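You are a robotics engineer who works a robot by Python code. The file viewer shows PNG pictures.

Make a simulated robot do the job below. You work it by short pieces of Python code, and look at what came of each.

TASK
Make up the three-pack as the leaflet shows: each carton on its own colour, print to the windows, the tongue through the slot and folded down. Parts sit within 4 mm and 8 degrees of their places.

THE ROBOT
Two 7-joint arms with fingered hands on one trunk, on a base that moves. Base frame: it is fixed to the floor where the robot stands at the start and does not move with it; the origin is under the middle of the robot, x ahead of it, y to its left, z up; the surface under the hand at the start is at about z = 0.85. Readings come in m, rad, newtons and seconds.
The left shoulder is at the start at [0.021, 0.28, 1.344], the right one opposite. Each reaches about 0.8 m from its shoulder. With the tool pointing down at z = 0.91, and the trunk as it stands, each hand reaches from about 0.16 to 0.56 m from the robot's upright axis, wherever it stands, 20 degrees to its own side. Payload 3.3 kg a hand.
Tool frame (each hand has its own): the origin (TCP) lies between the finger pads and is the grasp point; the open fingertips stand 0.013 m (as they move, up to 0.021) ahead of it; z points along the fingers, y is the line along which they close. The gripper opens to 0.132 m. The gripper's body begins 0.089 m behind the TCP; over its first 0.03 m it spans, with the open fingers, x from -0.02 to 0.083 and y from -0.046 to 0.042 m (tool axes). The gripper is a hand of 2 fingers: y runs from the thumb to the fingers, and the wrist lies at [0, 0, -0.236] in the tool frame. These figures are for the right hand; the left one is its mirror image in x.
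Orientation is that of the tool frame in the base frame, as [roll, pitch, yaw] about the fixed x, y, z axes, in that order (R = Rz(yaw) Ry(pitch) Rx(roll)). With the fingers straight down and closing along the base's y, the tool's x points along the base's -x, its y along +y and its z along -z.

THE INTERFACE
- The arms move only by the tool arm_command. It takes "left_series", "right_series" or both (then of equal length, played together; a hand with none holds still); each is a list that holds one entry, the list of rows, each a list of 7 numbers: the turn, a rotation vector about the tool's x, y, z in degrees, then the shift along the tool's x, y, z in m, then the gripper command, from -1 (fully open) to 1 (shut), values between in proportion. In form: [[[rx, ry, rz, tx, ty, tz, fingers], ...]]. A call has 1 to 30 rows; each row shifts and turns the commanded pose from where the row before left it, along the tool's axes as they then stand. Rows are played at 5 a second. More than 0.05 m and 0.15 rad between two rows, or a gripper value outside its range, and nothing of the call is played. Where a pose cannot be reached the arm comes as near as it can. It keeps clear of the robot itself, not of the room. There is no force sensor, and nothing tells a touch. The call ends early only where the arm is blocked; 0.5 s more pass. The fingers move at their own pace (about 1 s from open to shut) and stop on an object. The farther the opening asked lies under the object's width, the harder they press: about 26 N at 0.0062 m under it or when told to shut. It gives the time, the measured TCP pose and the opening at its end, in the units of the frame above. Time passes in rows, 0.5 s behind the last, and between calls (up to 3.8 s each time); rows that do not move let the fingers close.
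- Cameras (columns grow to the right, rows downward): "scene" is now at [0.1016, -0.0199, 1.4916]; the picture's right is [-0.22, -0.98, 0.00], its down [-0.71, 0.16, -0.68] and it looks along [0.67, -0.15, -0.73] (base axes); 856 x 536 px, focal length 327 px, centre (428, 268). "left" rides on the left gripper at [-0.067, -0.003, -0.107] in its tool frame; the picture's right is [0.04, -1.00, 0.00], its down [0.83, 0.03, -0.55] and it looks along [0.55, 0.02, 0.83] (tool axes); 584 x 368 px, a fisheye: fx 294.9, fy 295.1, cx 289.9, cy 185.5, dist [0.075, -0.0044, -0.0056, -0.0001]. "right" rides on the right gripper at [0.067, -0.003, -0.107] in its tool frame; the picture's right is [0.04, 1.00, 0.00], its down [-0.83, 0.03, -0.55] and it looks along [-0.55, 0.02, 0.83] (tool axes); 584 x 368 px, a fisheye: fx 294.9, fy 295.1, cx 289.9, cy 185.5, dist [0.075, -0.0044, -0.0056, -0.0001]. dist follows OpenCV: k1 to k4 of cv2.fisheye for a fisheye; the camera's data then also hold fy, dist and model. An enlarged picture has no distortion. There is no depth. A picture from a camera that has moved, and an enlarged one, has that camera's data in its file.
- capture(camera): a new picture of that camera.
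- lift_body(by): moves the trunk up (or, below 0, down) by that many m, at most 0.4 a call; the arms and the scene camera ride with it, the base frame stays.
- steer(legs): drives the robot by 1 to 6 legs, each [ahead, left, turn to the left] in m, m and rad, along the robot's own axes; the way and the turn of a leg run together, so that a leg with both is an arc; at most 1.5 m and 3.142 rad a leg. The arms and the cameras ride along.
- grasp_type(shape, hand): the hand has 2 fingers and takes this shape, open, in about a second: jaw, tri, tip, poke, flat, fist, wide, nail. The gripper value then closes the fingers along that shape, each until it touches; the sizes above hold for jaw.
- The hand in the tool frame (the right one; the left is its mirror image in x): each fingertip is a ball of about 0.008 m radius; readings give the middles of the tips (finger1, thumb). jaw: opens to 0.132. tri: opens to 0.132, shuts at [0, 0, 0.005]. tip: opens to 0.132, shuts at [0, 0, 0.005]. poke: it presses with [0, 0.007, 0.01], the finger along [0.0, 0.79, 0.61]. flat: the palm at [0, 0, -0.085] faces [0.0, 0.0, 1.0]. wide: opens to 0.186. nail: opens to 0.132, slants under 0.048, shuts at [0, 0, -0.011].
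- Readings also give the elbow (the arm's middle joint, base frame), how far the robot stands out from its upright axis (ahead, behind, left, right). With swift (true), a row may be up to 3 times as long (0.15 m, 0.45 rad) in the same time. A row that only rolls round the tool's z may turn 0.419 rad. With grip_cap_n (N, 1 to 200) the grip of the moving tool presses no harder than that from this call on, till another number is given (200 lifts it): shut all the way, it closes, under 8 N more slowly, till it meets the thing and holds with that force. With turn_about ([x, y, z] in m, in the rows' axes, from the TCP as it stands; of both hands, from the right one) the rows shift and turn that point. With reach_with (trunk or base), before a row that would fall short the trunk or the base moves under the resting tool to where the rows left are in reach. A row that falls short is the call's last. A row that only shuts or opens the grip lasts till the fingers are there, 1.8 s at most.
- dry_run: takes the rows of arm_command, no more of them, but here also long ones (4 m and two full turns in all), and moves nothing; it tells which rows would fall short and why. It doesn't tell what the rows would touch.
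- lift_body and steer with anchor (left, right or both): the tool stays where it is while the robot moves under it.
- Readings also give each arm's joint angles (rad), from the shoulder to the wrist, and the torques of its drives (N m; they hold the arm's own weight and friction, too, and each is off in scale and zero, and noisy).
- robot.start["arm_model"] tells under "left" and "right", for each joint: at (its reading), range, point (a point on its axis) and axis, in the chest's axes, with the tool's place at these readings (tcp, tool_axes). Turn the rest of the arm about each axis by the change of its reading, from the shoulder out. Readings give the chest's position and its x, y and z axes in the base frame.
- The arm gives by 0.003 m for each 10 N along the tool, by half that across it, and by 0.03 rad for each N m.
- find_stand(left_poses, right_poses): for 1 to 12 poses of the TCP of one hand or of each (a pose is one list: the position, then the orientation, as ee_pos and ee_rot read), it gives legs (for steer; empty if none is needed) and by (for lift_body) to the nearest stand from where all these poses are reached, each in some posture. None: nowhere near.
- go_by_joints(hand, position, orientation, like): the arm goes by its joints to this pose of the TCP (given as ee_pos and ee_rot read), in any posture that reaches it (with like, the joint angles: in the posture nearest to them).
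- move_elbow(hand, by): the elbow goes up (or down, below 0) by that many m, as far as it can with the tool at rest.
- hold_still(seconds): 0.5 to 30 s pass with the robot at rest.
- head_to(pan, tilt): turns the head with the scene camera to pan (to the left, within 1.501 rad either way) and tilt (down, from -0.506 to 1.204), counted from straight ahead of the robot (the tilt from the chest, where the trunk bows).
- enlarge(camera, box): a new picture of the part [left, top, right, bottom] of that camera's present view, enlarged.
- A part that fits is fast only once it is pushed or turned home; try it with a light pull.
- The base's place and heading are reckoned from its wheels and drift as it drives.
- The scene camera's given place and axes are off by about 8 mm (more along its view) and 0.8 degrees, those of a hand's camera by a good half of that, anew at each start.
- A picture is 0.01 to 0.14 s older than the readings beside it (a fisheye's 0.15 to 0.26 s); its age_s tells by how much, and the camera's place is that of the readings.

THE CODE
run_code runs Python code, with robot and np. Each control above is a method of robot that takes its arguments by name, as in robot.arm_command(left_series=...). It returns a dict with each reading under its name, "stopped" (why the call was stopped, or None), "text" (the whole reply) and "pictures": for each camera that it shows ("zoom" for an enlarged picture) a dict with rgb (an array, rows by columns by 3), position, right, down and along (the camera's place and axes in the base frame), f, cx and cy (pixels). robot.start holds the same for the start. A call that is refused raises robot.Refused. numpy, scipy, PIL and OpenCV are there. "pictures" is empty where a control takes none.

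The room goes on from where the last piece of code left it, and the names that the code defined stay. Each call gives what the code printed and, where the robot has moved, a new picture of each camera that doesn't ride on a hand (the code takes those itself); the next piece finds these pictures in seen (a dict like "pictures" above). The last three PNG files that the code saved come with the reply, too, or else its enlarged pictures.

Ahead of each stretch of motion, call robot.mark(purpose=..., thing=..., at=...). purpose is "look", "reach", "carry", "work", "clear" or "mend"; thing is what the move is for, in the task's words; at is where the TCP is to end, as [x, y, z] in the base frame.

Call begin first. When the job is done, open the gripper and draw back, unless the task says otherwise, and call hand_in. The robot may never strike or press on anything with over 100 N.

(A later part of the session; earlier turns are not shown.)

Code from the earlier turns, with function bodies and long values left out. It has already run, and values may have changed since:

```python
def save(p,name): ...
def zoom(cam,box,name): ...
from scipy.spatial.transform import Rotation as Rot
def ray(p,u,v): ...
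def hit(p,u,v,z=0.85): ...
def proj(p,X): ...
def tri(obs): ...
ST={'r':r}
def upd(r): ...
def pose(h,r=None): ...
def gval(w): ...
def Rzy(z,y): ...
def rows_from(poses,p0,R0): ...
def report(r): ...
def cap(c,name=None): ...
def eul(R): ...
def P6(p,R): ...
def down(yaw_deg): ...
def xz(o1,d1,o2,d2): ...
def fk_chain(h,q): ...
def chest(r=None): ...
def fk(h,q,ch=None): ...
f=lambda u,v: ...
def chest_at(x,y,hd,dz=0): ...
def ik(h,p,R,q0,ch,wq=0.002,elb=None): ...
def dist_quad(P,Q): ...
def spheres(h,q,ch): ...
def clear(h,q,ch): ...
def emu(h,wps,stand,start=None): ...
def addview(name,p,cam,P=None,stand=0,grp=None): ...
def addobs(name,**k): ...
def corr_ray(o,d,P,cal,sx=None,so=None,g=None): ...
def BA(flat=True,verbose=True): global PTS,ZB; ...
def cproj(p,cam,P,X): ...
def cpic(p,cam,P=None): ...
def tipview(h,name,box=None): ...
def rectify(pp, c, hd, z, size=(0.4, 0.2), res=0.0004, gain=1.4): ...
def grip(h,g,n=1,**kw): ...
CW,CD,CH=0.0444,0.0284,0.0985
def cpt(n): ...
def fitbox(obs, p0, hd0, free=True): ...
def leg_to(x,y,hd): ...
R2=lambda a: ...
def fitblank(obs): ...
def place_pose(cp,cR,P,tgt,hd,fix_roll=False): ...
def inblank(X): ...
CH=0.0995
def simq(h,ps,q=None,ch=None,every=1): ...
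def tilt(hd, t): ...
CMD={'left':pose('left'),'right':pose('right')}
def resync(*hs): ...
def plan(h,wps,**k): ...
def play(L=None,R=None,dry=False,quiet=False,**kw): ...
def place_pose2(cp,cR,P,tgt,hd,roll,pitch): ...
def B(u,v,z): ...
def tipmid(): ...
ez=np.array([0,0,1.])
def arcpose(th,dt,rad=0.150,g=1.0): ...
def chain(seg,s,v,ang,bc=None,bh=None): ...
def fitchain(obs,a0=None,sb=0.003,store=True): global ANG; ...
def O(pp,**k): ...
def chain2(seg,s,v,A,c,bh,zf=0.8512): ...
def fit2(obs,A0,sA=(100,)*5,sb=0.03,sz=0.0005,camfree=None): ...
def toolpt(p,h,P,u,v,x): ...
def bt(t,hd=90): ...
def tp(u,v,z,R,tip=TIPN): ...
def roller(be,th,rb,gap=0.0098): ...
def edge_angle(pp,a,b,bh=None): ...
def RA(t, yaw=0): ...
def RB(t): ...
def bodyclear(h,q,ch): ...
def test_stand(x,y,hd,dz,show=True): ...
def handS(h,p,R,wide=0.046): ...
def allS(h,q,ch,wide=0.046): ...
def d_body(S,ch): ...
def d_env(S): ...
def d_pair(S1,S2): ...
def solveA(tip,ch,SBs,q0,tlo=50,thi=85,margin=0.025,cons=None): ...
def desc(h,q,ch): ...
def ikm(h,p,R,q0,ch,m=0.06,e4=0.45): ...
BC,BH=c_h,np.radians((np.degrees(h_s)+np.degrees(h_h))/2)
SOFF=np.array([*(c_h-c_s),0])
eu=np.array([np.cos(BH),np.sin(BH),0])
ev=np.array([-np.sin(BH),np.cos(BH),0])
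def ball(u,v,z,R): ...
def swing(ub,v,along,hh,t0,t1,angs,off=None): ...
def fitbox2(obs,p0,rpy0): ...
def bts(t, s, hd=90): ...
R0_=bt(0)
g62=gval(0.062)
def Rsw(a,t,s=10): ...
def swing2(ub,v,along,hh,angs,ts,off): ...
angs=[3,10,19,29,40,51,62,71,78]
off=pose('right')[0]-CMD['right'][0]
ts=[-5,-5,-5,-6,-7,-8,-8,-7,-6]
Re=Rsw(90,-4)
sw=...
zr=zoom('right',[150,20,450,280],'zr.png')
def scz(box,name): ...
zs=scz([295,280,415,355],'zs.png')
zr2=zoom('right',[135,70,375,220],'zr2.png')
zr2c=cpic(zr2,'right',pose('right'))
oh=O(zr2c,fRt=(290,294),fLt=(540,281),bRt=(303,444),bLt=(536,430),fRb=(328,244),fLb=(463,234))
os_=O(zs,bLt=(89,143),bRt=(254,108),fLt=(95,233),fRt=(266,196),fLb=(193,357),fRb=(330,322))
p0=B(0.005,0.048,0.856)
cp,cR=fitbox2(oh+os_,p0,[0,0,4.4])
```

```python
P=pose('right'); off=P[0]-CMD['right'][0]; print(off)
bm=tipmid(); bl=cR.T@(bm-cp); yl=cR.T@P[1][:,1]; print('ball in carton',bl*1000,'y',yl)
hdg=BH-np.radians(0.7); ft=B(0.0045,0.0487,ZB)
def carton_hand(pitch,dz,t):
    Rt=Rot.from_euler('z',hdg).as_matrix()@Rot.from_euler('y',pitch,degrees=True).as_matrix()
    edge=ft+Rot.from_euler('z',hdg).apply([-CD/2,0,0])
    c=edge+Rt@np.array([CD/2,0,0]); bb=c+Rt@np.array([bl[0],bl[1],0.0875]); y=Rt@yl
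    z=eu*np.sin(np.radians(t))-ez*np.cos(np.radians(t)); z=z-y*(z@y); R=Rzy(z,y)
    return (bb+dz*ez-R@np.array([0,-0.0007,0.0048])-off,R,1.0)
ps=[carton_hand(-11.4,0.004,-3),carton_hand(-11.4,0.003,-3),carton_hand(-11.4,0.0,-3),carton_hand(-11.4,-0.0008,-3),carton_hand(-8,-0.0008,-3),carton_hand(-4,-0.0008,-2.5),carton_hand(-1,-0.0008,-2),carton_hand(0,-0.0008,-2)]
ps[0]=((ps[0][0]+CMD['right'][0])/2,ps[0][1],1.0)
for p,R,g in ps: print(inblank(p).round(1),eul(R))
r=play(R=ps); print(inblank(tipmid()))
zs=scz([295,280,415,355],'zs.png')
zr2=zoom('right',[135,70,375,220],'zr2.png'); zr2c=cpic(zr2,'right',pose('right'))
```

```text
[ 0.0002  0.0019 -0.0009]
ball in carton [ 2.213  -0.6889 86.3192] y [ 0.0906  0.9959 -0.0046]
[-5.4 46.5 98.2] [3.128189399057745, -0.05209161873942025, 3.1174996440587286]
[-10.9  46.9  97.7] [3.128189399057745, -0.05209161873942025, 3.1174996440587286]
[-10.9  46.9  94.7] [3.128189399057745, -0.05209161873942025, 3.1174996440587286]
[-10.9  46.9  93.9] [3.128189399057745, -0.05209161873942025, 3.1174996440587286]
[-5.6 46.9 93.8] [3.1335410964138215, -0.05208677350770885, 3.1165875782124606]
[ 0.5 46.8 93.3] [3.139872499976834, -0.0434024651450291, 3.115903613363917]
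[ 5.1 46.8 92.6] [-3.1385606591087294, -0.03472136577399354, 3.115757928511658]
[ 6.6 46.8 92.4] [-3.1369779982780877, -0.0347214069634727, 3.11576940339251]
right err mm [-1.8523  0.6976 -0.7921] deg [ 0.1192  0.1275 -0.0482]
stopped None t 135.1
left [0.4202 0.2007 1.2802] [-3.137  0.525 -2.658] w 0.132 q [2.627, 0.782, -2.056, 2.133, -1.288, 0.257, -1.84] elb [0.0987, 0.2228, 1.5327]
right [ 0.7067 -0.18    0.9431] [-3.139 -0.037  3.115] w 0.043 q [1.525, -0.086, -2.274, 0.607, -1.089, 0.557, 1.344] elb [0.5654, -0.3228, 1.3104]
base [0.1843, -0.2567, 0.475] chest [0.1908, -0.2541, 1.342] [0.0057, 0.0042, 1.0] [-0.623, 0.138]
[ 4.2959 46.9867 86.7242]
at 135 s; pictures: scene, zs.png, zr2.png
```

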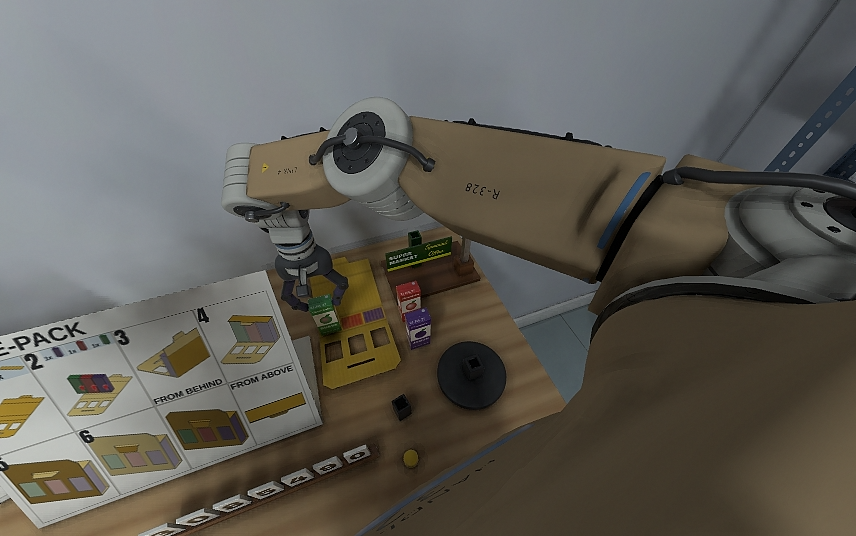

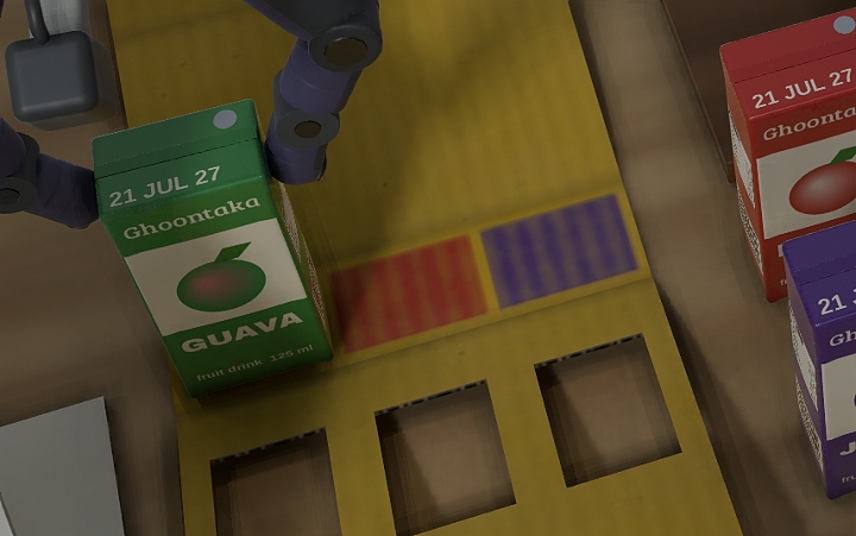

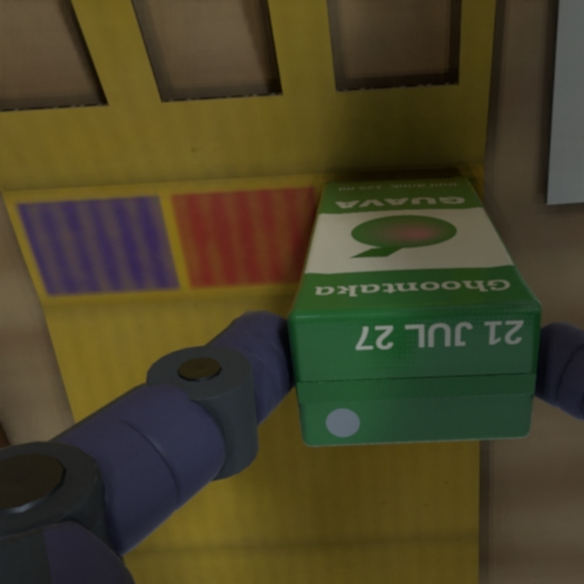

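```python
for nm,pp,d in (('hand',zr2c,dict(pnR=(17,203),pfR=(47,296),pnL=(160,196),pfL=(180,289),rnR=(171,195),rnL=(315,187),cR=(326,183),cL=(470,178))),('scene',zs,dict(pnR=(639,268),rnL=(346,353),cR=(333,358),cL=(194,397)))):
    for n,uv in d.items(): print(nm,n,inblank(hit(pp,*uv,ZB)).round(1))
oh=O(zr2c,fRt=(287,316),fLt=(543,307),bRt=(304,446),bLt=(529,436),fRb=(326,183),fLb=(470,178))
os_=O(zs,bLt=(91,137),bRt=(255,98),fLt=(98,219),fRt=(267,179),fLb=(194,397),fRb=(333,358))
print('hand'); a=fitbox2(oh,p0,[0,0,4.4]); print('scene'); a=fitbox2(os_,p0,[0,0,4.4]); print('both'); cp,cR=fitbox2(oh+os_,p0,[0,0,4.4])
```

```text
hand pnR [ -9.7 -71.7   0. ]
hand pfR [ 21.3 -72.8   0. ]
hand pnL [ -8.9 -27.1   0. ]
hand pfL [ 21.8 -27.9   0. ]
hand rnR [ -9.  -23.6   0. ]
hand rnL [-8.6 20.9  0. ]
hand cR [-9.5 24.4  0. ]
hand cL [-8.2 68.5  0. ]
scene pnR [-13.3 -71.2   0. ]
scene rnL [-12.6  21.8   0. ]
scene cR [-13.   25.8   0. ]
scene cL [-12.3  68.    0. ]
hand
bottom [ 5.4 46.1 -0.7] top [ 3.8 46.4 98.8] rpy rel blank [-0.1 -1.  -1.5] rms 1.24
scene
bottom [ 1.3 46.2  0.6] top [ -0.9  46.9 100.1] rpy rel blank [-0.4 -1.3 -2.5] rms 0.53
both
bottom [ 5.4 46.1 -1.1] top [ 3.9 46.4 98.4] rpy rel blank [-0.1 -0.9 -1.5] rms 1.74
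at 135 s; pictures: none, as the robot has not moved
```

```python
g60=gval(0.060)
pc,Rc=CMD['right']
wp=[(pc+0.030*ez-0.002*eu,Rc,g60),(ball(-0.04,-0.04,0.99,R0_),R0_,g62),(ball(-0.088,-0.118,0.985,R0_),R0_,g62),(ball(-0.0913,-0.124,0.966,R0_),R0_,g62)]
ps=plan('right',wp,v=0.024)
ps=[(p,R,g62) for p,R,g in ps]
q=np.array(ST['r']['right_joint angles']); ch=chest()
for p,R,g in ps:
    q,e=ik('right',p,R,q,ch); S,_,_=allS('right',q,ch,0.064); d=d_env(S); print(inblank(p).round(0),q.round(2),round(e,4),round(d.min(),3),d.argmin())
robot.mark(purpose='clear',thing='green carton',at=[float(x) for x in wp[0][0]])
r=grip('right',g62,grip_cap_n=12)
robot.mark(purpose='reach',thing='purple carton',at=[float(x) for x in ball(-0.0913,-0.124,0.935,R0_)])
r=play(R=ps); print(inblank(tipmid()))
zs=scz([295,280,445,374],'zs.png')
zr2=zoom('right',[180,40,440,300],'zr2.png'); zr2c=cpic(zr2,'right',pose('right'))
```

```text
[  6.  47. 106.] [ 1.55 -0.09 -2.3   0.59 -1.1   0.6   1.33] 0.0 0.015 22
[  4.  47. 124.] [ 1.6  -0.05 -2.24  0.68 -1.14  0.55  1.34] 0.0 0.013 22
[ -2.  36. 132.] [ 1.64  0.04 -2.16  0.88 -1.15  0.44  1.38] 0.0 0.026 22
[-13.  14. 137.] [ 1.69  0.17 -2.1   1.12 -1.15  0.33  1.44] 0.0 0.044 19
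[-26. -12. 141.] [ 1.72  0.3  -2.08  1.34 -1.15  0.25  1.49] 0.0 0.059 19
[-38. -36. 143.] [ 1.74  0.4  -2.07  1.51 -1.14  0.18  1.52] 0.0 0.071 17
[-50. -57. 143.] [ 1.75  0.48 -2.07  1.64 -1.14  0.13  1.55] 0.0 0.085 17
[-64. -80. 142.] [ 1.76  0.56 -2.07  1.76 -1.15  0.08  1.58] 0.0 0.103 17
[ -77. -100.  141.] [ 1.77  0.63 -2.08  1.87 -1.15  0.04  1.6 ] 0.0 0.123 17
[ -87. -116.  139.] [ 1.78  0.69 -2.09  1.94 -1.15  0.01  1.62] 0.0 0.137 17
[ -90. -122.  128.] [ 1.75  0.7  -2.11  1.95 -1.13 -0.02  1.61] 0.0 0.144 17
[ -91. -124.  119.] [ 1.73  0.7  -2.12  1.94 -1.11 -0.04  1.6 ] 0.0 0.146 17
stopped None t 136.1
left [0.4203 0.2008 1.2801] [-3.134  0.524 -2.659] w 0.132 q [2.627, 0.782, -2.056, 2.133, -1.288, 0.257, -1.841] elb [0.0996, 0.2234, 1.533]
right [ 0.7068 -0.1797  0.9427] [-3.14  -0.035  3.115] w 0.0612 q [1.524, -0.086, -2.274, 0.607, -1.089, 0.555, 1.344] elb [0.5654, -0.3228, 1.3104]
base [0.1843, -0.2567, 0.475] chest [0.1909, -0.254, 1.342] [0.0058, 0.0042, 1.0] [-0.623, 0.138]
[[-0.0001, 0.0376, 0.0054], [0.0006, -0.0403, 0.0047]]
right err mm [0.1331 0.5562 0.7   ] deg [0.3016 0.2534 0.0752]
stopped None t 139.6
left [0.4198 0.2002 1.2788] [-3.137  0.524 -2.659] w 0.132 q [2.625, 0.782, -2.058, 2.129, -1.288, 0.255, -1.843] elb [0.0999, 0.2225, 1.5302]
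right [ 0.6242 -0.3577  0.9712] [ 3.136 -0.004 -3.063] w 0.0613 q [1.709, 0.719, -2.072, 1.96, -1.143, -0.058, 1.602] elb [0.6201, -0.5456, 1.3606]
base [0.1843, -0.2567, 0.475] chest [0.1897, -0.2572, 1.344] [0.0058, 0.0031, 1.0] [-0.623, 0.138]
[ -91.3929 -124.4779  114.6015]
at 140 s; pictures: scene, zs.png, zr2.png
```

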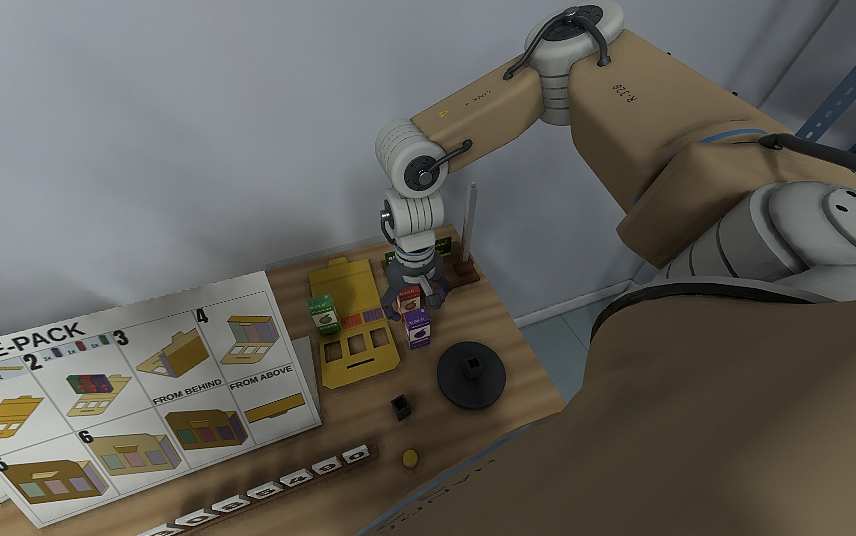

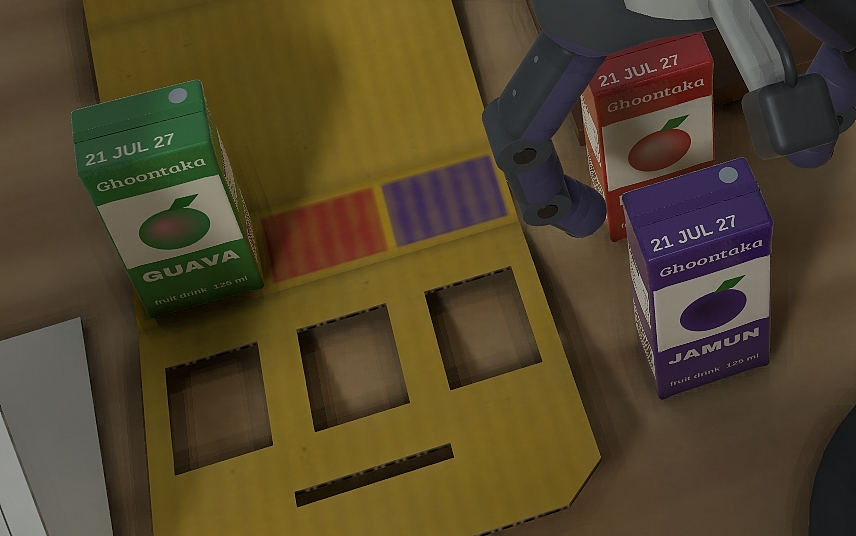

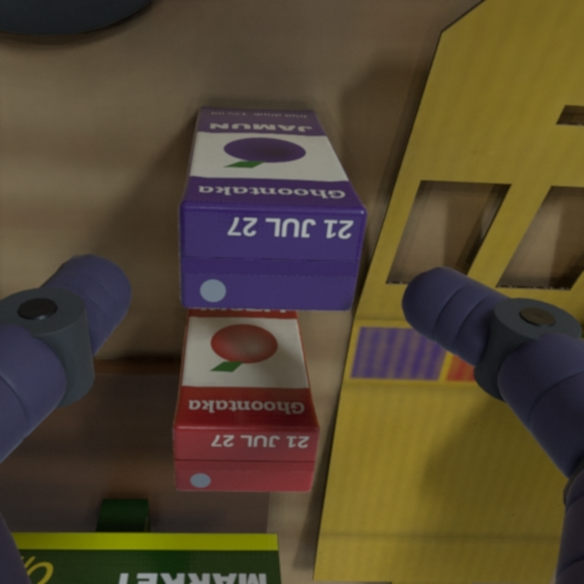

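```python
oh=O(zr2c,fRt=(180,206),fLt=(367,209),bRt=(182,309),bLt=(352,310),fRb=(199,108),fLb=(315,111))
os_=O(zs,bLt=(622,195),bRt=(745,156),fLt=(644,265),fRt=(775,222),fLb=(659,399),fRb=(769,364))
p0=B(-0.091,-0.124,0.85)
print('hand'); pp_,pR_=fitbox2(oh,p0,[0,0,4.4]); print('scene'); a=fitbox2(os_,p0,[0,0,4.4])
for n,uv in dict(fR=(173,429),fL=(319,430),bR=(176,490),bL=(311,492)).items(): print('red',n,inblank(hit(zr2c,*uv,0.85+CH)).round(1))
for n,uv in dict(fR=(180,206),fL=(367,209),bR=(182,309),bL=(352,310)).items(): print('purple',n,inblank(hit(zr2c,*uv,0.85+CH)).round(1))
for n,uv in dict(pnR=(358,327),pfR=(350,378),pfL=(440,379)).items(): print('field',n,inblank(hit(zr2c,*uv,ZB)).round(1))
print(pose('right')[0]-CMD['right'][0])
```

```text
hand
bottom [ -91.9 -123.    -2.5] top [ -92.7 -123.    97. ] rpy rel blank [ 0.  -0.5  1. ] rms 0.62
scene
bottom [ -95.3 -124.3   -0.1] top [ -97.5 -123.9   99.3] rpy rel blank [-0.3 -1.3  0.2] rms 0.5
red fR [ -36.  -148.6   98. ]
red fL [ -36.8 -104.4   98. ]
red bR [  -9.  -148.2   98. ]
red bL [  -9.  -103.8   98. ]
purple fR [-106.9 -145.2   98. ]
purple fL [-107.7 -101.3   98. ]
purple bR [ -78.6 -145.2   98. ]
purple bL [ -79.7 -100.7   98. ]
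field pnR [-10.5 -70.3   0. ]
field pfR [ 20.1 -69.6   0. ]
field pfL [ 19.4 -24.1   0. ]
[0.0001 0.0006 0.0007]
at 140 s; pictures: none, as the robot has not moved
```

```python
Rp=bt(0,90.6); off=np.array([0.0,0.0,0.0005])
ps=plan('right',[(ball(-0.0930,-0.1230,0.936,Rp)-off,Rp,gval(0.056))],v=0.013)
r=play(R=ps); print(inblank(tipmid()))
r=grip('right',1.0,grip_cap_n=12); bm=inblank(tipmid()); print(bm)
off=pose('right')[0]-CMD['right'][0]; print(off)
al=bm[2]/1000+0.0015
Rq=bt(0,89.5)
wp=[(ball(-0.091,-0.120,0.85+al+0.042,Rp)-off,Rp,1.0),(ball(-0.06,-0.062,0.85+al+0.040,Rq)-off,Rq,1.0),(ball(0.003,-0.0495,ZB+al+0.018,Rq)-off,Rq,1.0),(ball(0.0055,-0.0487,ZB+al+0.004,Rq)-off,Rq,1.0)]
ps=[(p,R,1.0) for p,R,g in plan('right',wp,v=0.018)]
for p,R,g in ps: print(inblank(p).round(0))
if 0.04<ST['r']['right_gripper_width']<0.046:
    robot.mark(purpose='carry',thing='purple carton onto its purple field',at=[float(x) for x in ball(0.0055,-0.0487,ZB+al,Rq)])
    r=play(R=ps); print(inblank(tipmid()))
zs=scz([295,280,415,355],'zs.png')
zr2=zoom('right',[210,50,450,230],'zr2.png'); zr2c=cpic(zr2,'right',pose('right'))
```

```text
right err mm [-0.9917  0.5906 -1.4   ] deg [ 0.3043  0.1991 -0.0662]
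stopped None t 140.9
left [0.4197 0.2001 1.2789] [-3.137  0.524 -2.659] w 0.132 q [2.625, 0.782, -2.058, 2.131, -1.288, 0.255, -1.843] elb [0.0973, 0.2223, 1.5319]
right [ 0.6213 -0.3568  0.9386] [ 3.136 -0.003 -3.055] w 0.0557 q [1.621, 0.695, -2.089, 1.902, -1.089, -0.117, 1.56] elb [0.6236, -0.5348, 1.3425]
base [0.1843, -0.2567, 0.475] chest [0.1896, -0.2573, 1.344] [0.0057, 0.003, 1.0] [-0.623, 0.138]
[ -94.1134 -121.9557   81.6088]
stopped None t 142.4
left [0.4198 0.2001 1.2788] [-3.137  0.524 -2.659] w 0.132 q [2.625, 0.782, -2.058, 2.131, -1.288, 0.255, -1.843] elb [0.0973, 0.2223, 1.5319]
right [ 0.6215 -0.3567  0.9383] [ 3.136 -0.003 -3.055] w 0.042 q [1.621, 0.695, -2.089, 1.902, -1.089, -0.119, 1.56] elb [0.6236, -0.5348, 1.3425]
base [0.1843, -0.2567, 0.475] chest [0.1898, -0.2572, 1.344] [0.0058, 0.003, 1.0] [-0.623, 0.138]
[[0.0002, 0.0265, 0.0047], [0.0002, -0.031, 0.0042]]
[ -93.9318 -124.1773   82.2961]
[-0.0008  0.0007 -0.0017]
[ -93. -123.  100.]
[ -92. -122.  121.]
[ -90. -121.  130.]
[ -87. -113.  130.]
[-79. -95. 130.]
[-70. -76. 129.]
[-60. -63. 129.]
[-47. -58. 127.]
[-28. -54. 123.]
[-10. -52. 117.]
[  2. -50. 110.]
[  6. -49. 100.]
[  6. -49.  94.]
right err mm [-2.0599  1.6991  0.8619] deg [0.1325 0.2388 0.0026]
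stopped None t 145.9
left [0.4196 0.2006 1.2787] [-3.137  0.524 -2.659] w 0.132 q [2.632, 0.78, -2.056, 2.128, -1.292, 0.262, -1.845] elb [0.0962, 0.2228, 1.5282]
right [ 0.7135 -0.2747  0.9464] [ 3.139 -0.004 -3.073] w 0.0415 q [1.611, 0.365, -2.093, 1.232, -1.089, 0.197, 1.316] elb [0.6183, -0.4405, 1.3385]
base [0.1843, -0.2567, 0.475] chest [0.1909, -0.2565, 1.3406] [0.0062, 0.0036, 1.0] [-0.623, 0.138]
[  4.0788 -49.5331  90.403 ]
at 146 s; pictures: scene, zs.png, zr2.png
```

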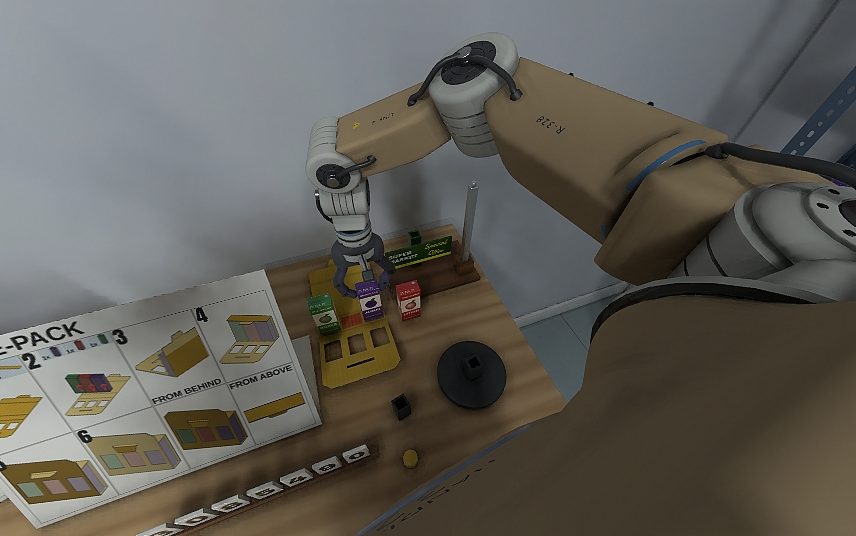

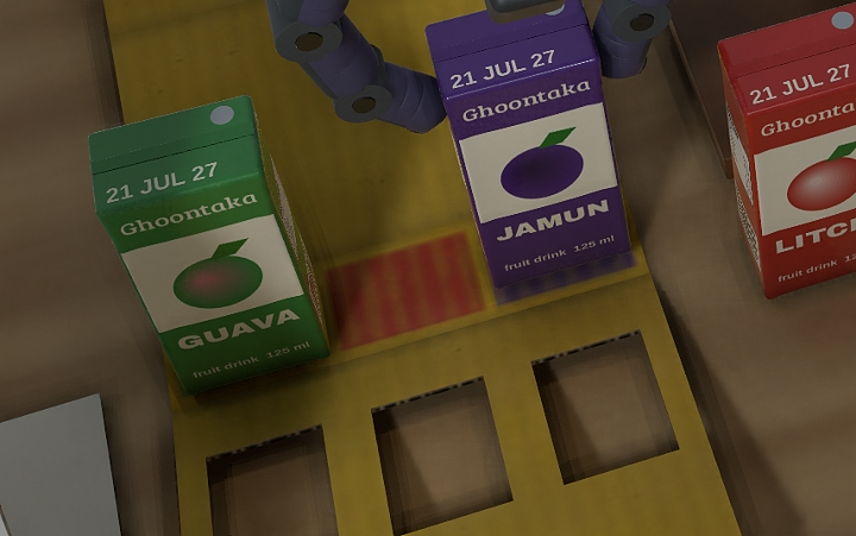

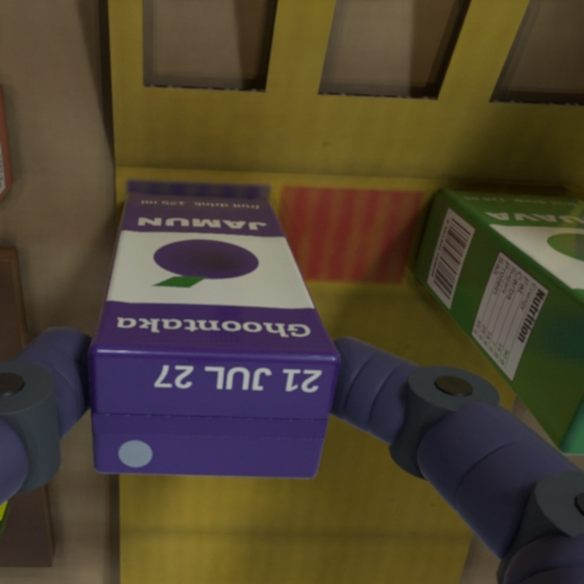

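```python
for nm,pp,d in (('hand',zr2c,dict(pnR=(126,180),pnL=(271,186),rnR=(282,187),rnL=(428,193),gR=(440,189))),('scene',zs,dict(pnR=(636,264),pnL=(498,305),rnR=(487,308),rnL=(343,350),gR=(329,355),gL=(191,394)))):
    for n,uv in d.items(): print(nm,n,inblank(hit(pp,*uv,ZB)).round(1))
oh=O(zr2c,fRt=(91,351),fLt=(341,357),bRt=(94,474),bLt=(318,477),fRb=(128,192),fLb=(268,198))
os_=O(zs,bLt=(424,25),fLt=(444,98),fRt=(600,56),fLb=(496,288),fRb=(633,248))
p0=B(0.005,-0.049,0.856)
print('hand'); cp,cR=fitbox2(oh,p0,[0,0,4.4]); print('scene'); a=fitbox2(os_,p0,[0,0,4.4])
print(inblank(tipmid()),al)
```

```text
hand pnR [-11.8 -71.3   0. ]
hand pnL [-11.3 -25.9   0. ]
hand rnR [-11.  -22.4   0. ]
hand rnL [-10.5  24.3   0. ]
hand gR [-11.8  27.8   0. ]
scene pnR [-12.9 -70.9   0. ]
scene pnL [-13.  -26.5   0. ]
scene rnR [-12.9 -23.1   0. ]
scene rnL [-12.6  21.8   0. ]
scene gR [-12.9  26.2   0. ]
scene gL [-12.2  67.8  -0. ]
hand
bottom [  4.8 -49.    5.7] top [  5.1 -49.1 105.2] rpy rel blank [ 0.   0.2 -0.4] rms 1.55
scene
bottom [  5.8 -49.4   2.3] top [  5.4 -49.4 101.8] rpy rel blank [-0.  -0.2  0.1] rms 0.19
[  4.0788 -49.5331  90.403 ] 0.08379606276301749
at 146 s; pictures: none, as the robot has not moved
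```

```python
pc,Rc=CMD['right']
d=-0.0018*eu+0.0002*ev
r=play(R=[(pc+d-0.003*ez,Rc,1.0),(pc+d-0.0058*ez,Rc,1.0),(pc+d-0.0068*ez,Rc,1.0)]); print(inblank(tipmid()))
zs=scz([295,280,415,355],'zs.png')
q=np.array(ST['r']['right_joint angles']); ch=chest()
for hd in (135,180):
    Rr=bt(0,hd+0.5); q,e=ik('right',ball(-0.0215,-0.1262,0.935,Rr),Rr,q,ch); print(hd,q.round(2),e,Rr[:,0]@ev)
for v in (-0.09,-0.045,0):
    Rr=bt(0,179.5); q,e=ik('right',ball(0.005,v,0.935,Rr),Rr,q,ch); S,_,_=allS('right',q,ch,0.06); print(q.round(2),e,d_env(S).min())
```

```text
right err mm [-2.6498  0.7387  0.9619] deg [0.1403 0.1245 0.0028]
stopped None t 146.8
left [0.4191 0.1991 1.2814] [-3.137  0.524 -2.659] w 0.132 q [2.63, 0.78, -2.056, 2.126, -1.292, 0.262, -1.847] elb [0.0962, 0.2228, 1.5282]
right [ 0.7111 -0.2756  0.9397] [ 3.139 -0.002 -3.073] w 0.0415 q [1.599, 0.365, -2.094, 1.23, -1.082, 0.187, 1.316] elb [0.6184, -0.4407, 1.3366]
base [0.1843, -0.2567, 0.475] chest [0.191, -0.2559, 1.3406] [0.0055, 0.0035, 1.0] [-0.623, 0.138]
[  1.6254 -50.2452  83.7025]
135 [ 1.71  0.59 -2.28  1.56 -0.94  0.12  0.58] 1.8647452550559868e-05 -0.7132504491541818
180 [ 1.78  0.54 -2.43  1.59 -0.82  0.17 -0.14] 1.6194180619266164e-05 -0.9999619230641713
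[ 1.73  0.4  -2.41  1.37 -0.83  0.29 -0.15] 1.2989243112214192e-05 0.10178578687653345
[ 1.7   0.27 -2.38  1.24 -0.85  0.34 -0.11] 8.683442662875732e-06 0.09707996149374971
[ 1.66  0.12 -2.38  1.07 -0.86  0.43 -0.08] 1.4154309155094142e-05 0.05846082011000066
at 147 s; pictures: scene, zs.png
```

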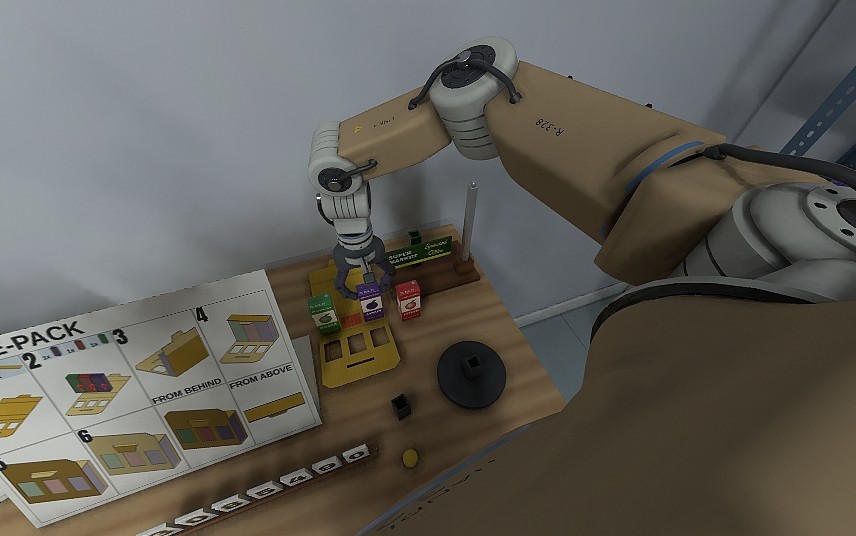

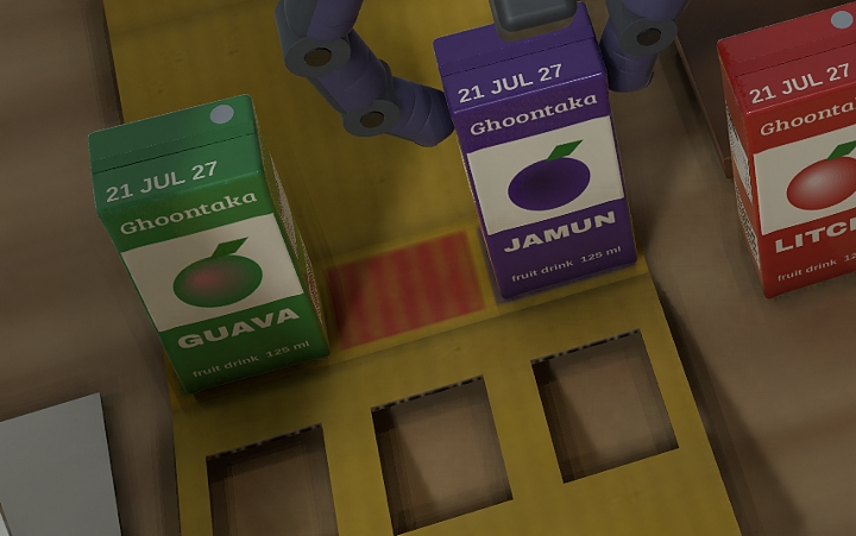

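```python
for n,uv in dict(L=(504,299),R=(637,263)).items(): print(n,inblank(hit(zs,*uv,ZB)).round(1))
pc,Rc=CMD['right']; Rr=bt(0,180.5)
robot.mark(purpose='clear',thing='purple carton',at=[float(x) for x in pc+0.035*ez])
r=grip('right',g60,grip_cap_n=12)
ps=[(pc+0.014*ez,Rc,g60),(pc+0.032*ez,Rc,g60)]
pa=pc+0.032*ez; pb=ball(-0.021,-0.1262,0.970,Rr)
for s in (0.12,0.35,0.6,0.83,0.96,1.0):
    ps.append((pa+(pb-pa)*s+ez*0.012*np.sin(np.pi*s),bt(0,89.5+91*s),g60))
rows=rows_from(ps,*CMD['right']); print(np.round(rows,3))
robot.mark(purpose='reach',thing='red carton',at=[float(x) for x in ball(-0.021,-0.1262,0.929,Rr)])
ps=ps[:2]+[(pa+(pb-pa)*s+ez*0.012*np.sin(np.pi*s),bt(0,89.5+91*s),g60) for s in np.linspace(0,1,12)[1:]]
r=play(R=ps); print(inblank(tipmid()))
zs=scz([295,270,445,364],'zs.png')
zr2=zoom('right',[180,40,440,300],'zr2.png'); zr2c=cpic(zr2,'right',pose('right'))
```

```text
L [-11.7 -28.9   0. ]
R [-12.9 -71.4   0. ]
stopped None t 148.0
left [0.4196 0.1991 1.2814] [-3.137  0.524 -2.659] w 0.132 q [2.63, 0.78, -2.056, 2.126, -1.292, 0.262, -1.845] elb [0.0962, 0.2228, 1.5282]
right [ 0.7127 -0.2753  0.9383] [ 3.139 -0.004 -3.073] w 0.0606 q [1.593, 0.363, -2.094, 1.225, -1.079, 0.187, 1.314] elb [0.6207, -0.4383, 1.3333]
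base [0.1843, -0.2567, 0.475] chest [0.1906, -0.2572, 1.3417] [0.0061, 0.0036, 1.0] [-0.623, 0.138]
[[0.0001, 0.0382, 0.0053], [-0.0009, -0.0395, 0.0051]]
[[  0.      0.      0.      0.      0.     -0.014   0.091]
 [  0.      0.      0.      0.      0.     -0.018   0.091]
 [  0.      0.    -10.92    0.003  -0.009  -0.005   0.091]
 [  0.      0.    -20.93    0.009  -0.016  -0.007   0.091]
 [  0.      0.    -22.75    0.016  -0.013  -0.002   0.091]
 [  0.      0.    -20.93    0.018  -0.006   0.004   0.091]
 [  0.      0.    -11.83    0.011   0.001   0.004   0.091]
 [  0.      0.     -3.64    0.003   0.001   0.001   0.091]]
right err mm [-1.6513  0.5479  0.5   ] deg [ 0.2581  0.3437 -0.0679]
stopped None t 151.2
left [0.42   0.1996 1.2813] [-3.137  0.524 -2.659] w 0.132 q [2.632, 0.78, -2.056, 2.124, -1.292, 0.264, -1.848] elb [0.0962, 0.2228, 1.5282]
right [ 0.6924 -0.3548  0.975 ] [ 3.136  0.005 -1.486] w 0.0604 q [1.796, 0.634, -2.225, 1.648, -1.035, 0.145, -0.185] elb [0.6215, -0.522, 1.3792]
base [0.1843, -0.2567, 0.475] chest [0.1901, -0.2561, 1.34] [0.0061, 0.0032, 1.0] [-0.623, 0.138]
[ -22.2864 -125.0982  118.2565]
at 151 s; pictures: scene, zs.png, zr2.png
```

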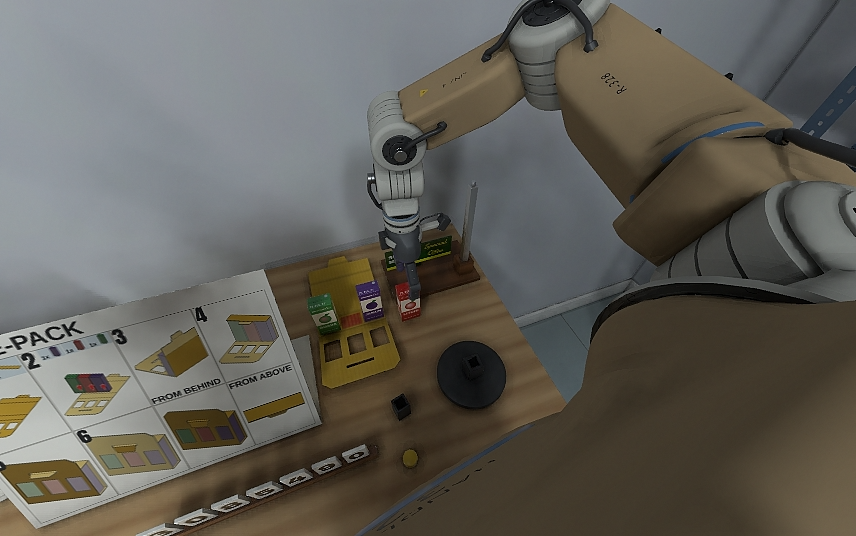

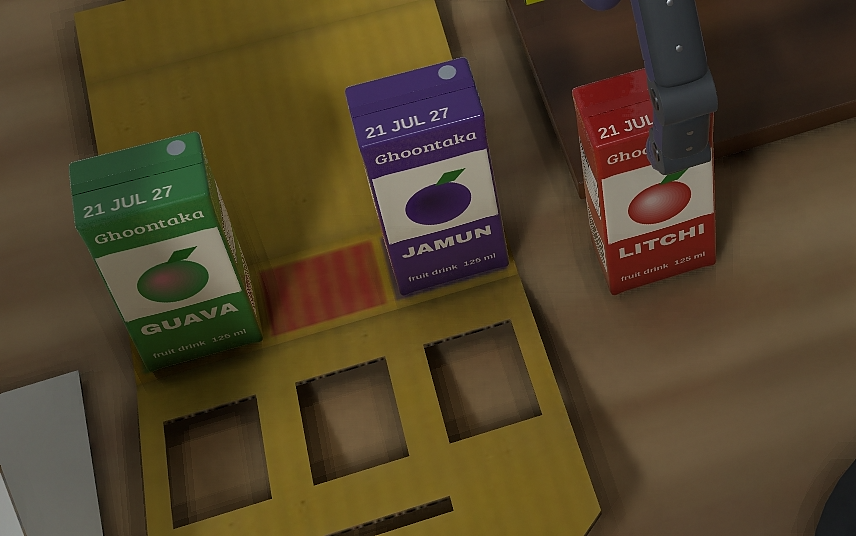

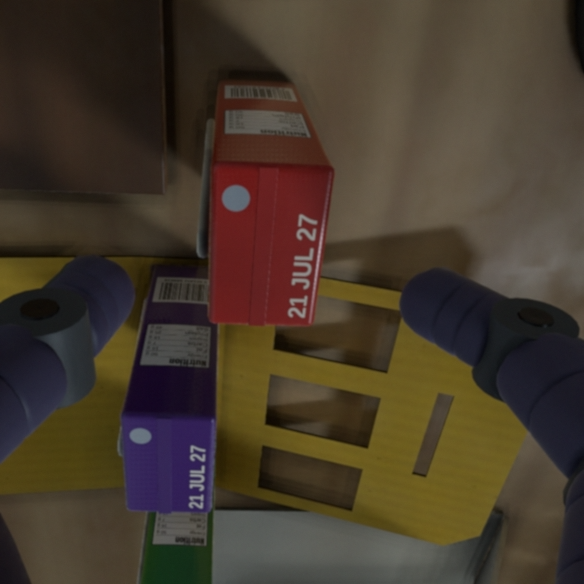

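```python
X=[]
for n,uv in dict(bR=(213,162),fR=(334,166),bL=(208,325),fL=(314,326)).items():
    X.append(inblank(hit(zr2c,*uv,0.85+CH))); print('red',n,X[-1].round(1))
print(np.mean(X,0))
for n,uv in dict(bR=(121,414),fR=(216,418),bL=(127,511),fL=(213,513)).items(): print('purple',n,inblank(hit(zr2c,*uv,ZB+CH)).round(1))
for n,uv in dict(bR=(221,81),fR=(293,83)).items(): print('red bot',n,inblank(hit(zr2c,*uv,0.85)).round(1))
for n,uv in dict(bR=(154,266),fR=(216,268)).items(): print('purple bot',n,inblank(hit(zr2c,*uv,ZB)).round(1))
```

```text
red bR [  -8.1 -148.2   98. ]
red fR [ -36.2 -148.5   98. ]
red bL [  -7.7 -102.9   98. ]
red fL [ -36.9 -103.6   98. ]
[ -22.2174 -125.7964   97.958 ]
purple bR [ 18.  -70.6  99.5]
purple fR [-10.7 -69.9  99.5]
purple bL [ 18.9 -25.6  99.5]
purple fL [-10.8 -25.3  99.5]
red bot bR [  -8.8 -146.4   -1.5]
red bot fR [ -35.8 -147.    -1.5]
purple bot bR [ 18.8 -68.2   0. ]
purple bot fR [ -8.9 -68.3   0. ]
at 151 s; pictures: none, as the robot has not moved
```

```python
off=np.array([-0.001,0.0005,0.0])
ps=plan('right',[(ball(-0.0207,-0.1258,0.929,Rr)-off,Rr,gval(0.048))],v=0.014)
r=play(R=ps); print(inblank(tipmid()))
r=grip('right',1.0,grip_cap_n=12); bm=inblank(tipmid()); print(bm)
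off=pose('right')[0]-CMD['right'][0]; print(off)
al=bm[2]/1000+0.0015
Rq=bt(0,179.2); du=bm[0]/1000+0.0222; dv=bm[1]/1000+0.1258
wp=[(ball(-0.021,-0.1258,0.85+al+0.085,Rr)-off,Rr,1.0),(ball(-0.017,-0.118,0.85+al+0.122,Rr)-off,Rr,1.0),(ball(0.002,-0.015,ZB+al+0.124,Rq)-off,Rq,1.0),(ball(0.0035+du,-0.0008+dv,ZB+al+0.108,Rq)-off,Rq,1.0)]
ps=[(p,R,1.0) for p,R,g in plan('right',wp,v=0.024)]
for p,R,g in ps: print(inblank(p).round(0))
if 0.025<ST['r']['right_gripper_width']<0.034:
    robot.mark(purpose='carry',thing='red carton onto its red field',at=[float(x) for x in ball(0.0035+du,-0.0008+dv,ZB+al,Rq)])
    r=play(R=ps); print(inblank(tipmid()))
zs=scz([275,235,425,329],'zs.png')
zr2=zoom('right',[180,40,440,300],'zr2.png'); zr2c=cpic(zr2,'right',pose('right'))
```

```text
right err mm [-1.2195  1.0259 -1.3   ] deg [ 0.1963  0.3958 -0.1252]
stopped None t 152.5
left [0.42   0.1996 1.2811] [-3.137  0.524 -2.659] w 0.132 q [2.627, 0.782, -2.058, 2.131, -1.288, 0.257, -1.843] elb [0.0993, 0.2212, 1.5303]
right [ 0.6941 -0.3544  0.9322] [ 3.135  0.004 -1.487] w 0.0474 q [1.656, 0.611, -2.197, 1.55, -0.99, 0.086, -0.237] elb [0.6271, -0.5134, 1.346]
base [0.1843, -0.2567, 0.475] chest [0.191, -0.2562, 1.342] [0.0061, 0.0031, 1.0] [-0.623, 0.138]
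[ -20.5071 -125.3391   76.2031]
stopped None t 154.0
left [0.42   0.1995 1.2813] [-3.137  0.524 -2.659] w 0.132 q [2.627, 0.782, -2.058, 2.131, -1.288, 0.257, -1.843] elb [0.0993, 0.2212, 1.5303]
right [ 0.6946 -0.3533  0.932 ] [ 3.135  0.005 -1.487] w 0.0294 q [1.656, 0.611, -2.197, 1.546, -0.988, 0.086, -0.239] elb [0.6271, -0.5134, 1.346]
base [0.1843, -0.2567, 0.475] chest [0.191, -0.2562, 1.3419] [0.006, 0.0031, 1.0] [-0.623, 0.138]
[[0.0003, 0.0226, 0.0048], [-0.0002, -0.0219, 0.0044]]
[ -20.975  -124.2327   75.8602]
[-0.0007  0.0021 -0.0015]
[ -20. -127.   94.]
[ -21. -128.  118.]
[ -21. -128.  141.]
[ -21. -128.  165.]
[ -19. -125.  192.]
[ -16. -117.  204.]
[-12. -99. 206.]
[ -7. -73. 207.]
[ -2. -44. 207.]
[  2. -20. 207.]
[  4.  -7. 199.]
[  5.  -1. 191.]
right err mm [-1.4178  1.0928 -1.0022] deg [-0.1315  0.2551  0.1997]
stopped None t 156.8
left [0.4186 0.2008 1.2802] [-3.137  0.524 -2.659] w 0.132 q [2.632, 0.782, -2.056, 2.129, -1.292, 0.262, -1.845] elb [0.097, 0.2231, 1.5322]
right [ 0.7092 -0.2278  1.0419] [ 3.137 -0.002 -1.504] w 0.0289 q [1.831, 0.225, -2.115, 1.199, -1.199, 0.408, -0.178] elb [0.6028, -0.4046, 1.3998]
base [0.1843, -0.2567, 0.475] chest [0.1902, -0.2544, 1.3401] [0.0062, 0.004, 1.0] [-0.623, 0.138]
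[  3.2774  -0.2599 185.7597]
at 157 s; pictures: scene, zs.png, zr2.png
```

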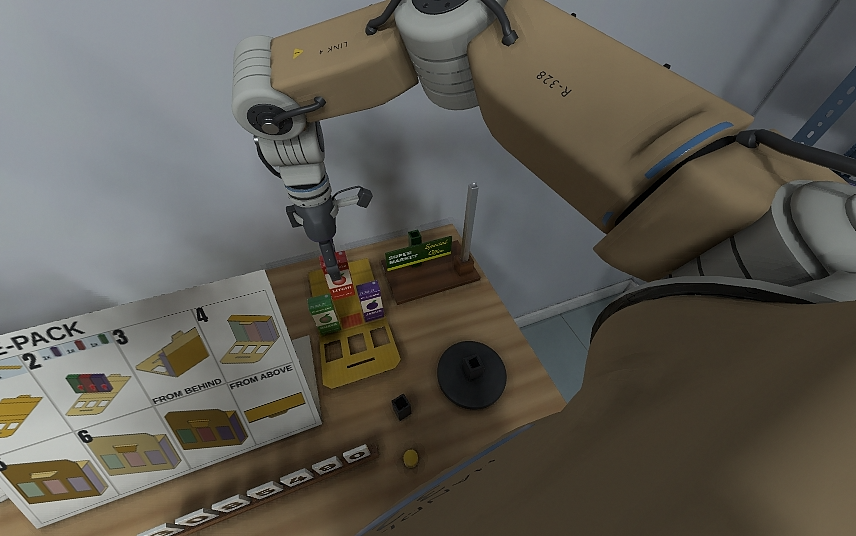

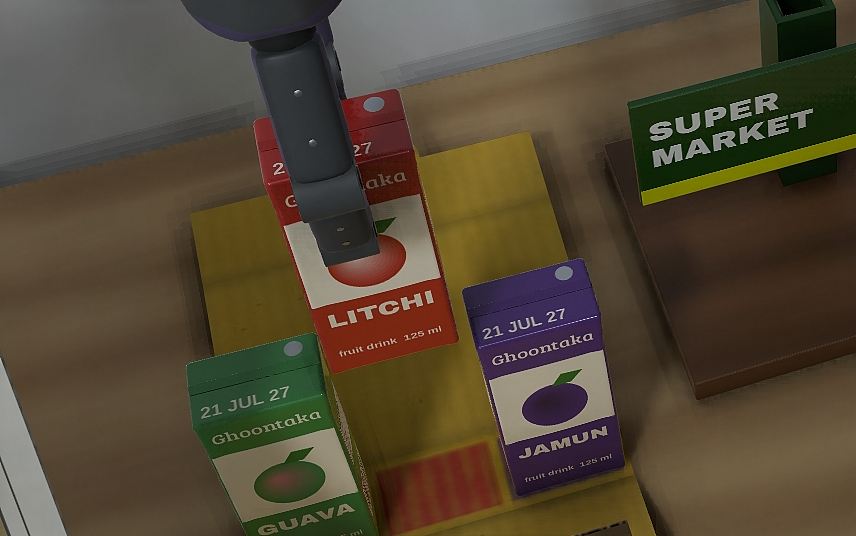

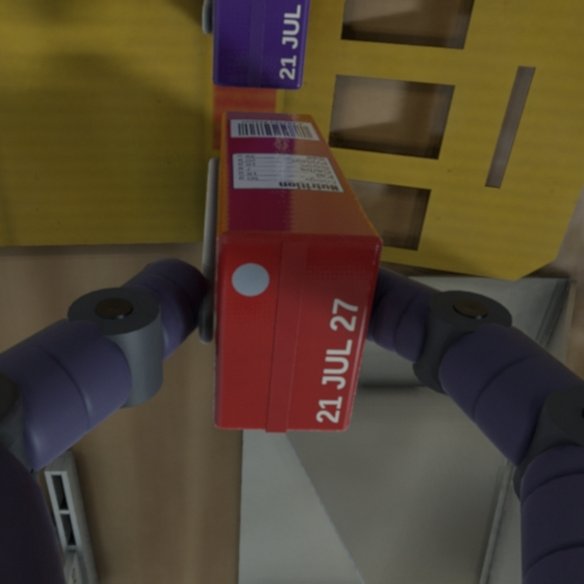

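```python
oh=O(zr2c,bRt=(217,232),fRt=(383,237),bLt=(215,429),fLt=(349,431),bRb=(223,112),fRb=(311,115))
os_=O(zs,bLt=(253,121),bRt=(399,88),fRt=(414,148),fLt=(265,184),fLb=(334,374),fRb=(459,342))
p0=B(0.003,0,0.96)
print('hand'); cp,cR=fitbox2(oh,p0,[0,0,4.4]); print('scene'); a=fitbox2(os_,p0,[0,0,4.4]); print('both'); cp,cR=fitbox2(oh+os_,p0,[0,0,4.4])
for n,uv in dict(pbL=(214,85),pfL=(303,89)).items(): print('hand',n,inblank(hit(zr2c,*uv,ZB+CH)).round(1))
for n,uv in dict(pbL=(462,288),pfL=(478,350),pbR=(583,257),pfR=(601,318),gbR=(316,332),gfR=(326,396),gbL=(186,364),gfL=(193,431)).items(): print('scene',n,inblank(hit(zs,*uv,ZB+CH)).round(1))
```

```text
hand
bottom [  2.1   1.7 110.2] top [  1.8  -2.  209.7] rpy rel blank [ 2.1 -0.2 -0.2] rms 0.6
scene
bottom [  2.7  -1.2 103.9] top [  2.   -2.5 203.4] rpy rel blank [ 0.8 -0.4 -0.4] rms 0.51
both
bottom [  1.9   1.8 109.1] top [  1.6  -1.5 208.5] rpy rel blank [ 1.9 -0.2 -0.1] rms 2.34
hand pbL [ 19.2 -26.6  99.5]
hand pfL [ -9.8 -26.2  99.5]
scene pbL [ 15.1 -28.5  99.5]
scene pfL [-14.  -28.2  99.5]
scene pbR [ 14.4 -73.   99.5]
scene pfR [-14.9 -72.2  99.5]
scene gbR [13.  24.  99.5]
scene gfR [-15.7  25.   99.5]
scene gbL [14.3 68.6 99.5]
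scene gfL [-14.9  69.5  99.5]
at 157 s; pictures: none, as the robot has not moved
```

```python
P=pose('right'); off=P[0]-CMD['right'][0]; print(off)
ps=[]
for z in (0.106,0.098,0.085,0.068,0.050,0.032,0.018,0.009,0.004):
    p,R=place_pose2(cp,cR,P,B(0.004,-0.0005,ZB+z),BH-np.radians(0.6),0.2,0); ps.append((p-off,R,1.0))
r=play(R=ps); print(inblank(tipmid()),al)
zs=scz([295,270,415,345],'zs.png')
zr2=zoom('right',[180,40,440,300],'zr2.png'); zr2c=cpic(zr2,'right',pose('right'))
```

```text
[-0.0014  0.0011 -0.001 ]
right err mm [-0.6943  1.03   -2.5395] deg [0.3394 0.4321 0.0134]
stopped None t 159.1
left [0.4186 0.2009 1.2802] [-3.137  0.524 -2.659] w 0.132 q [2.63, 0.782, -2.056, 2.129, -1.292, 0.262, -1.845] elb [0.097, 0.2231, 1.5322]
right [ 0.7123 -0.2276  0.9353] [ 3.127 -0.025 -1.513] w 0.0289 q [1.58, 0.122, -2.206, 0.953, -1.061, 0.36, -0.234] elb [0.5979, -0.3747, 1.3242]
base [0.1843, -0.2567, 0.475] chest [0.1901, -0.2544, 1.3401] [0.0061, 0.004, 1.0] [-0.623, 0.138]
[ 6.3351 -0.4012 79.1662] 0.07736017134233092
at 159 s; pictures: scene, zs.png, zr2.png
```

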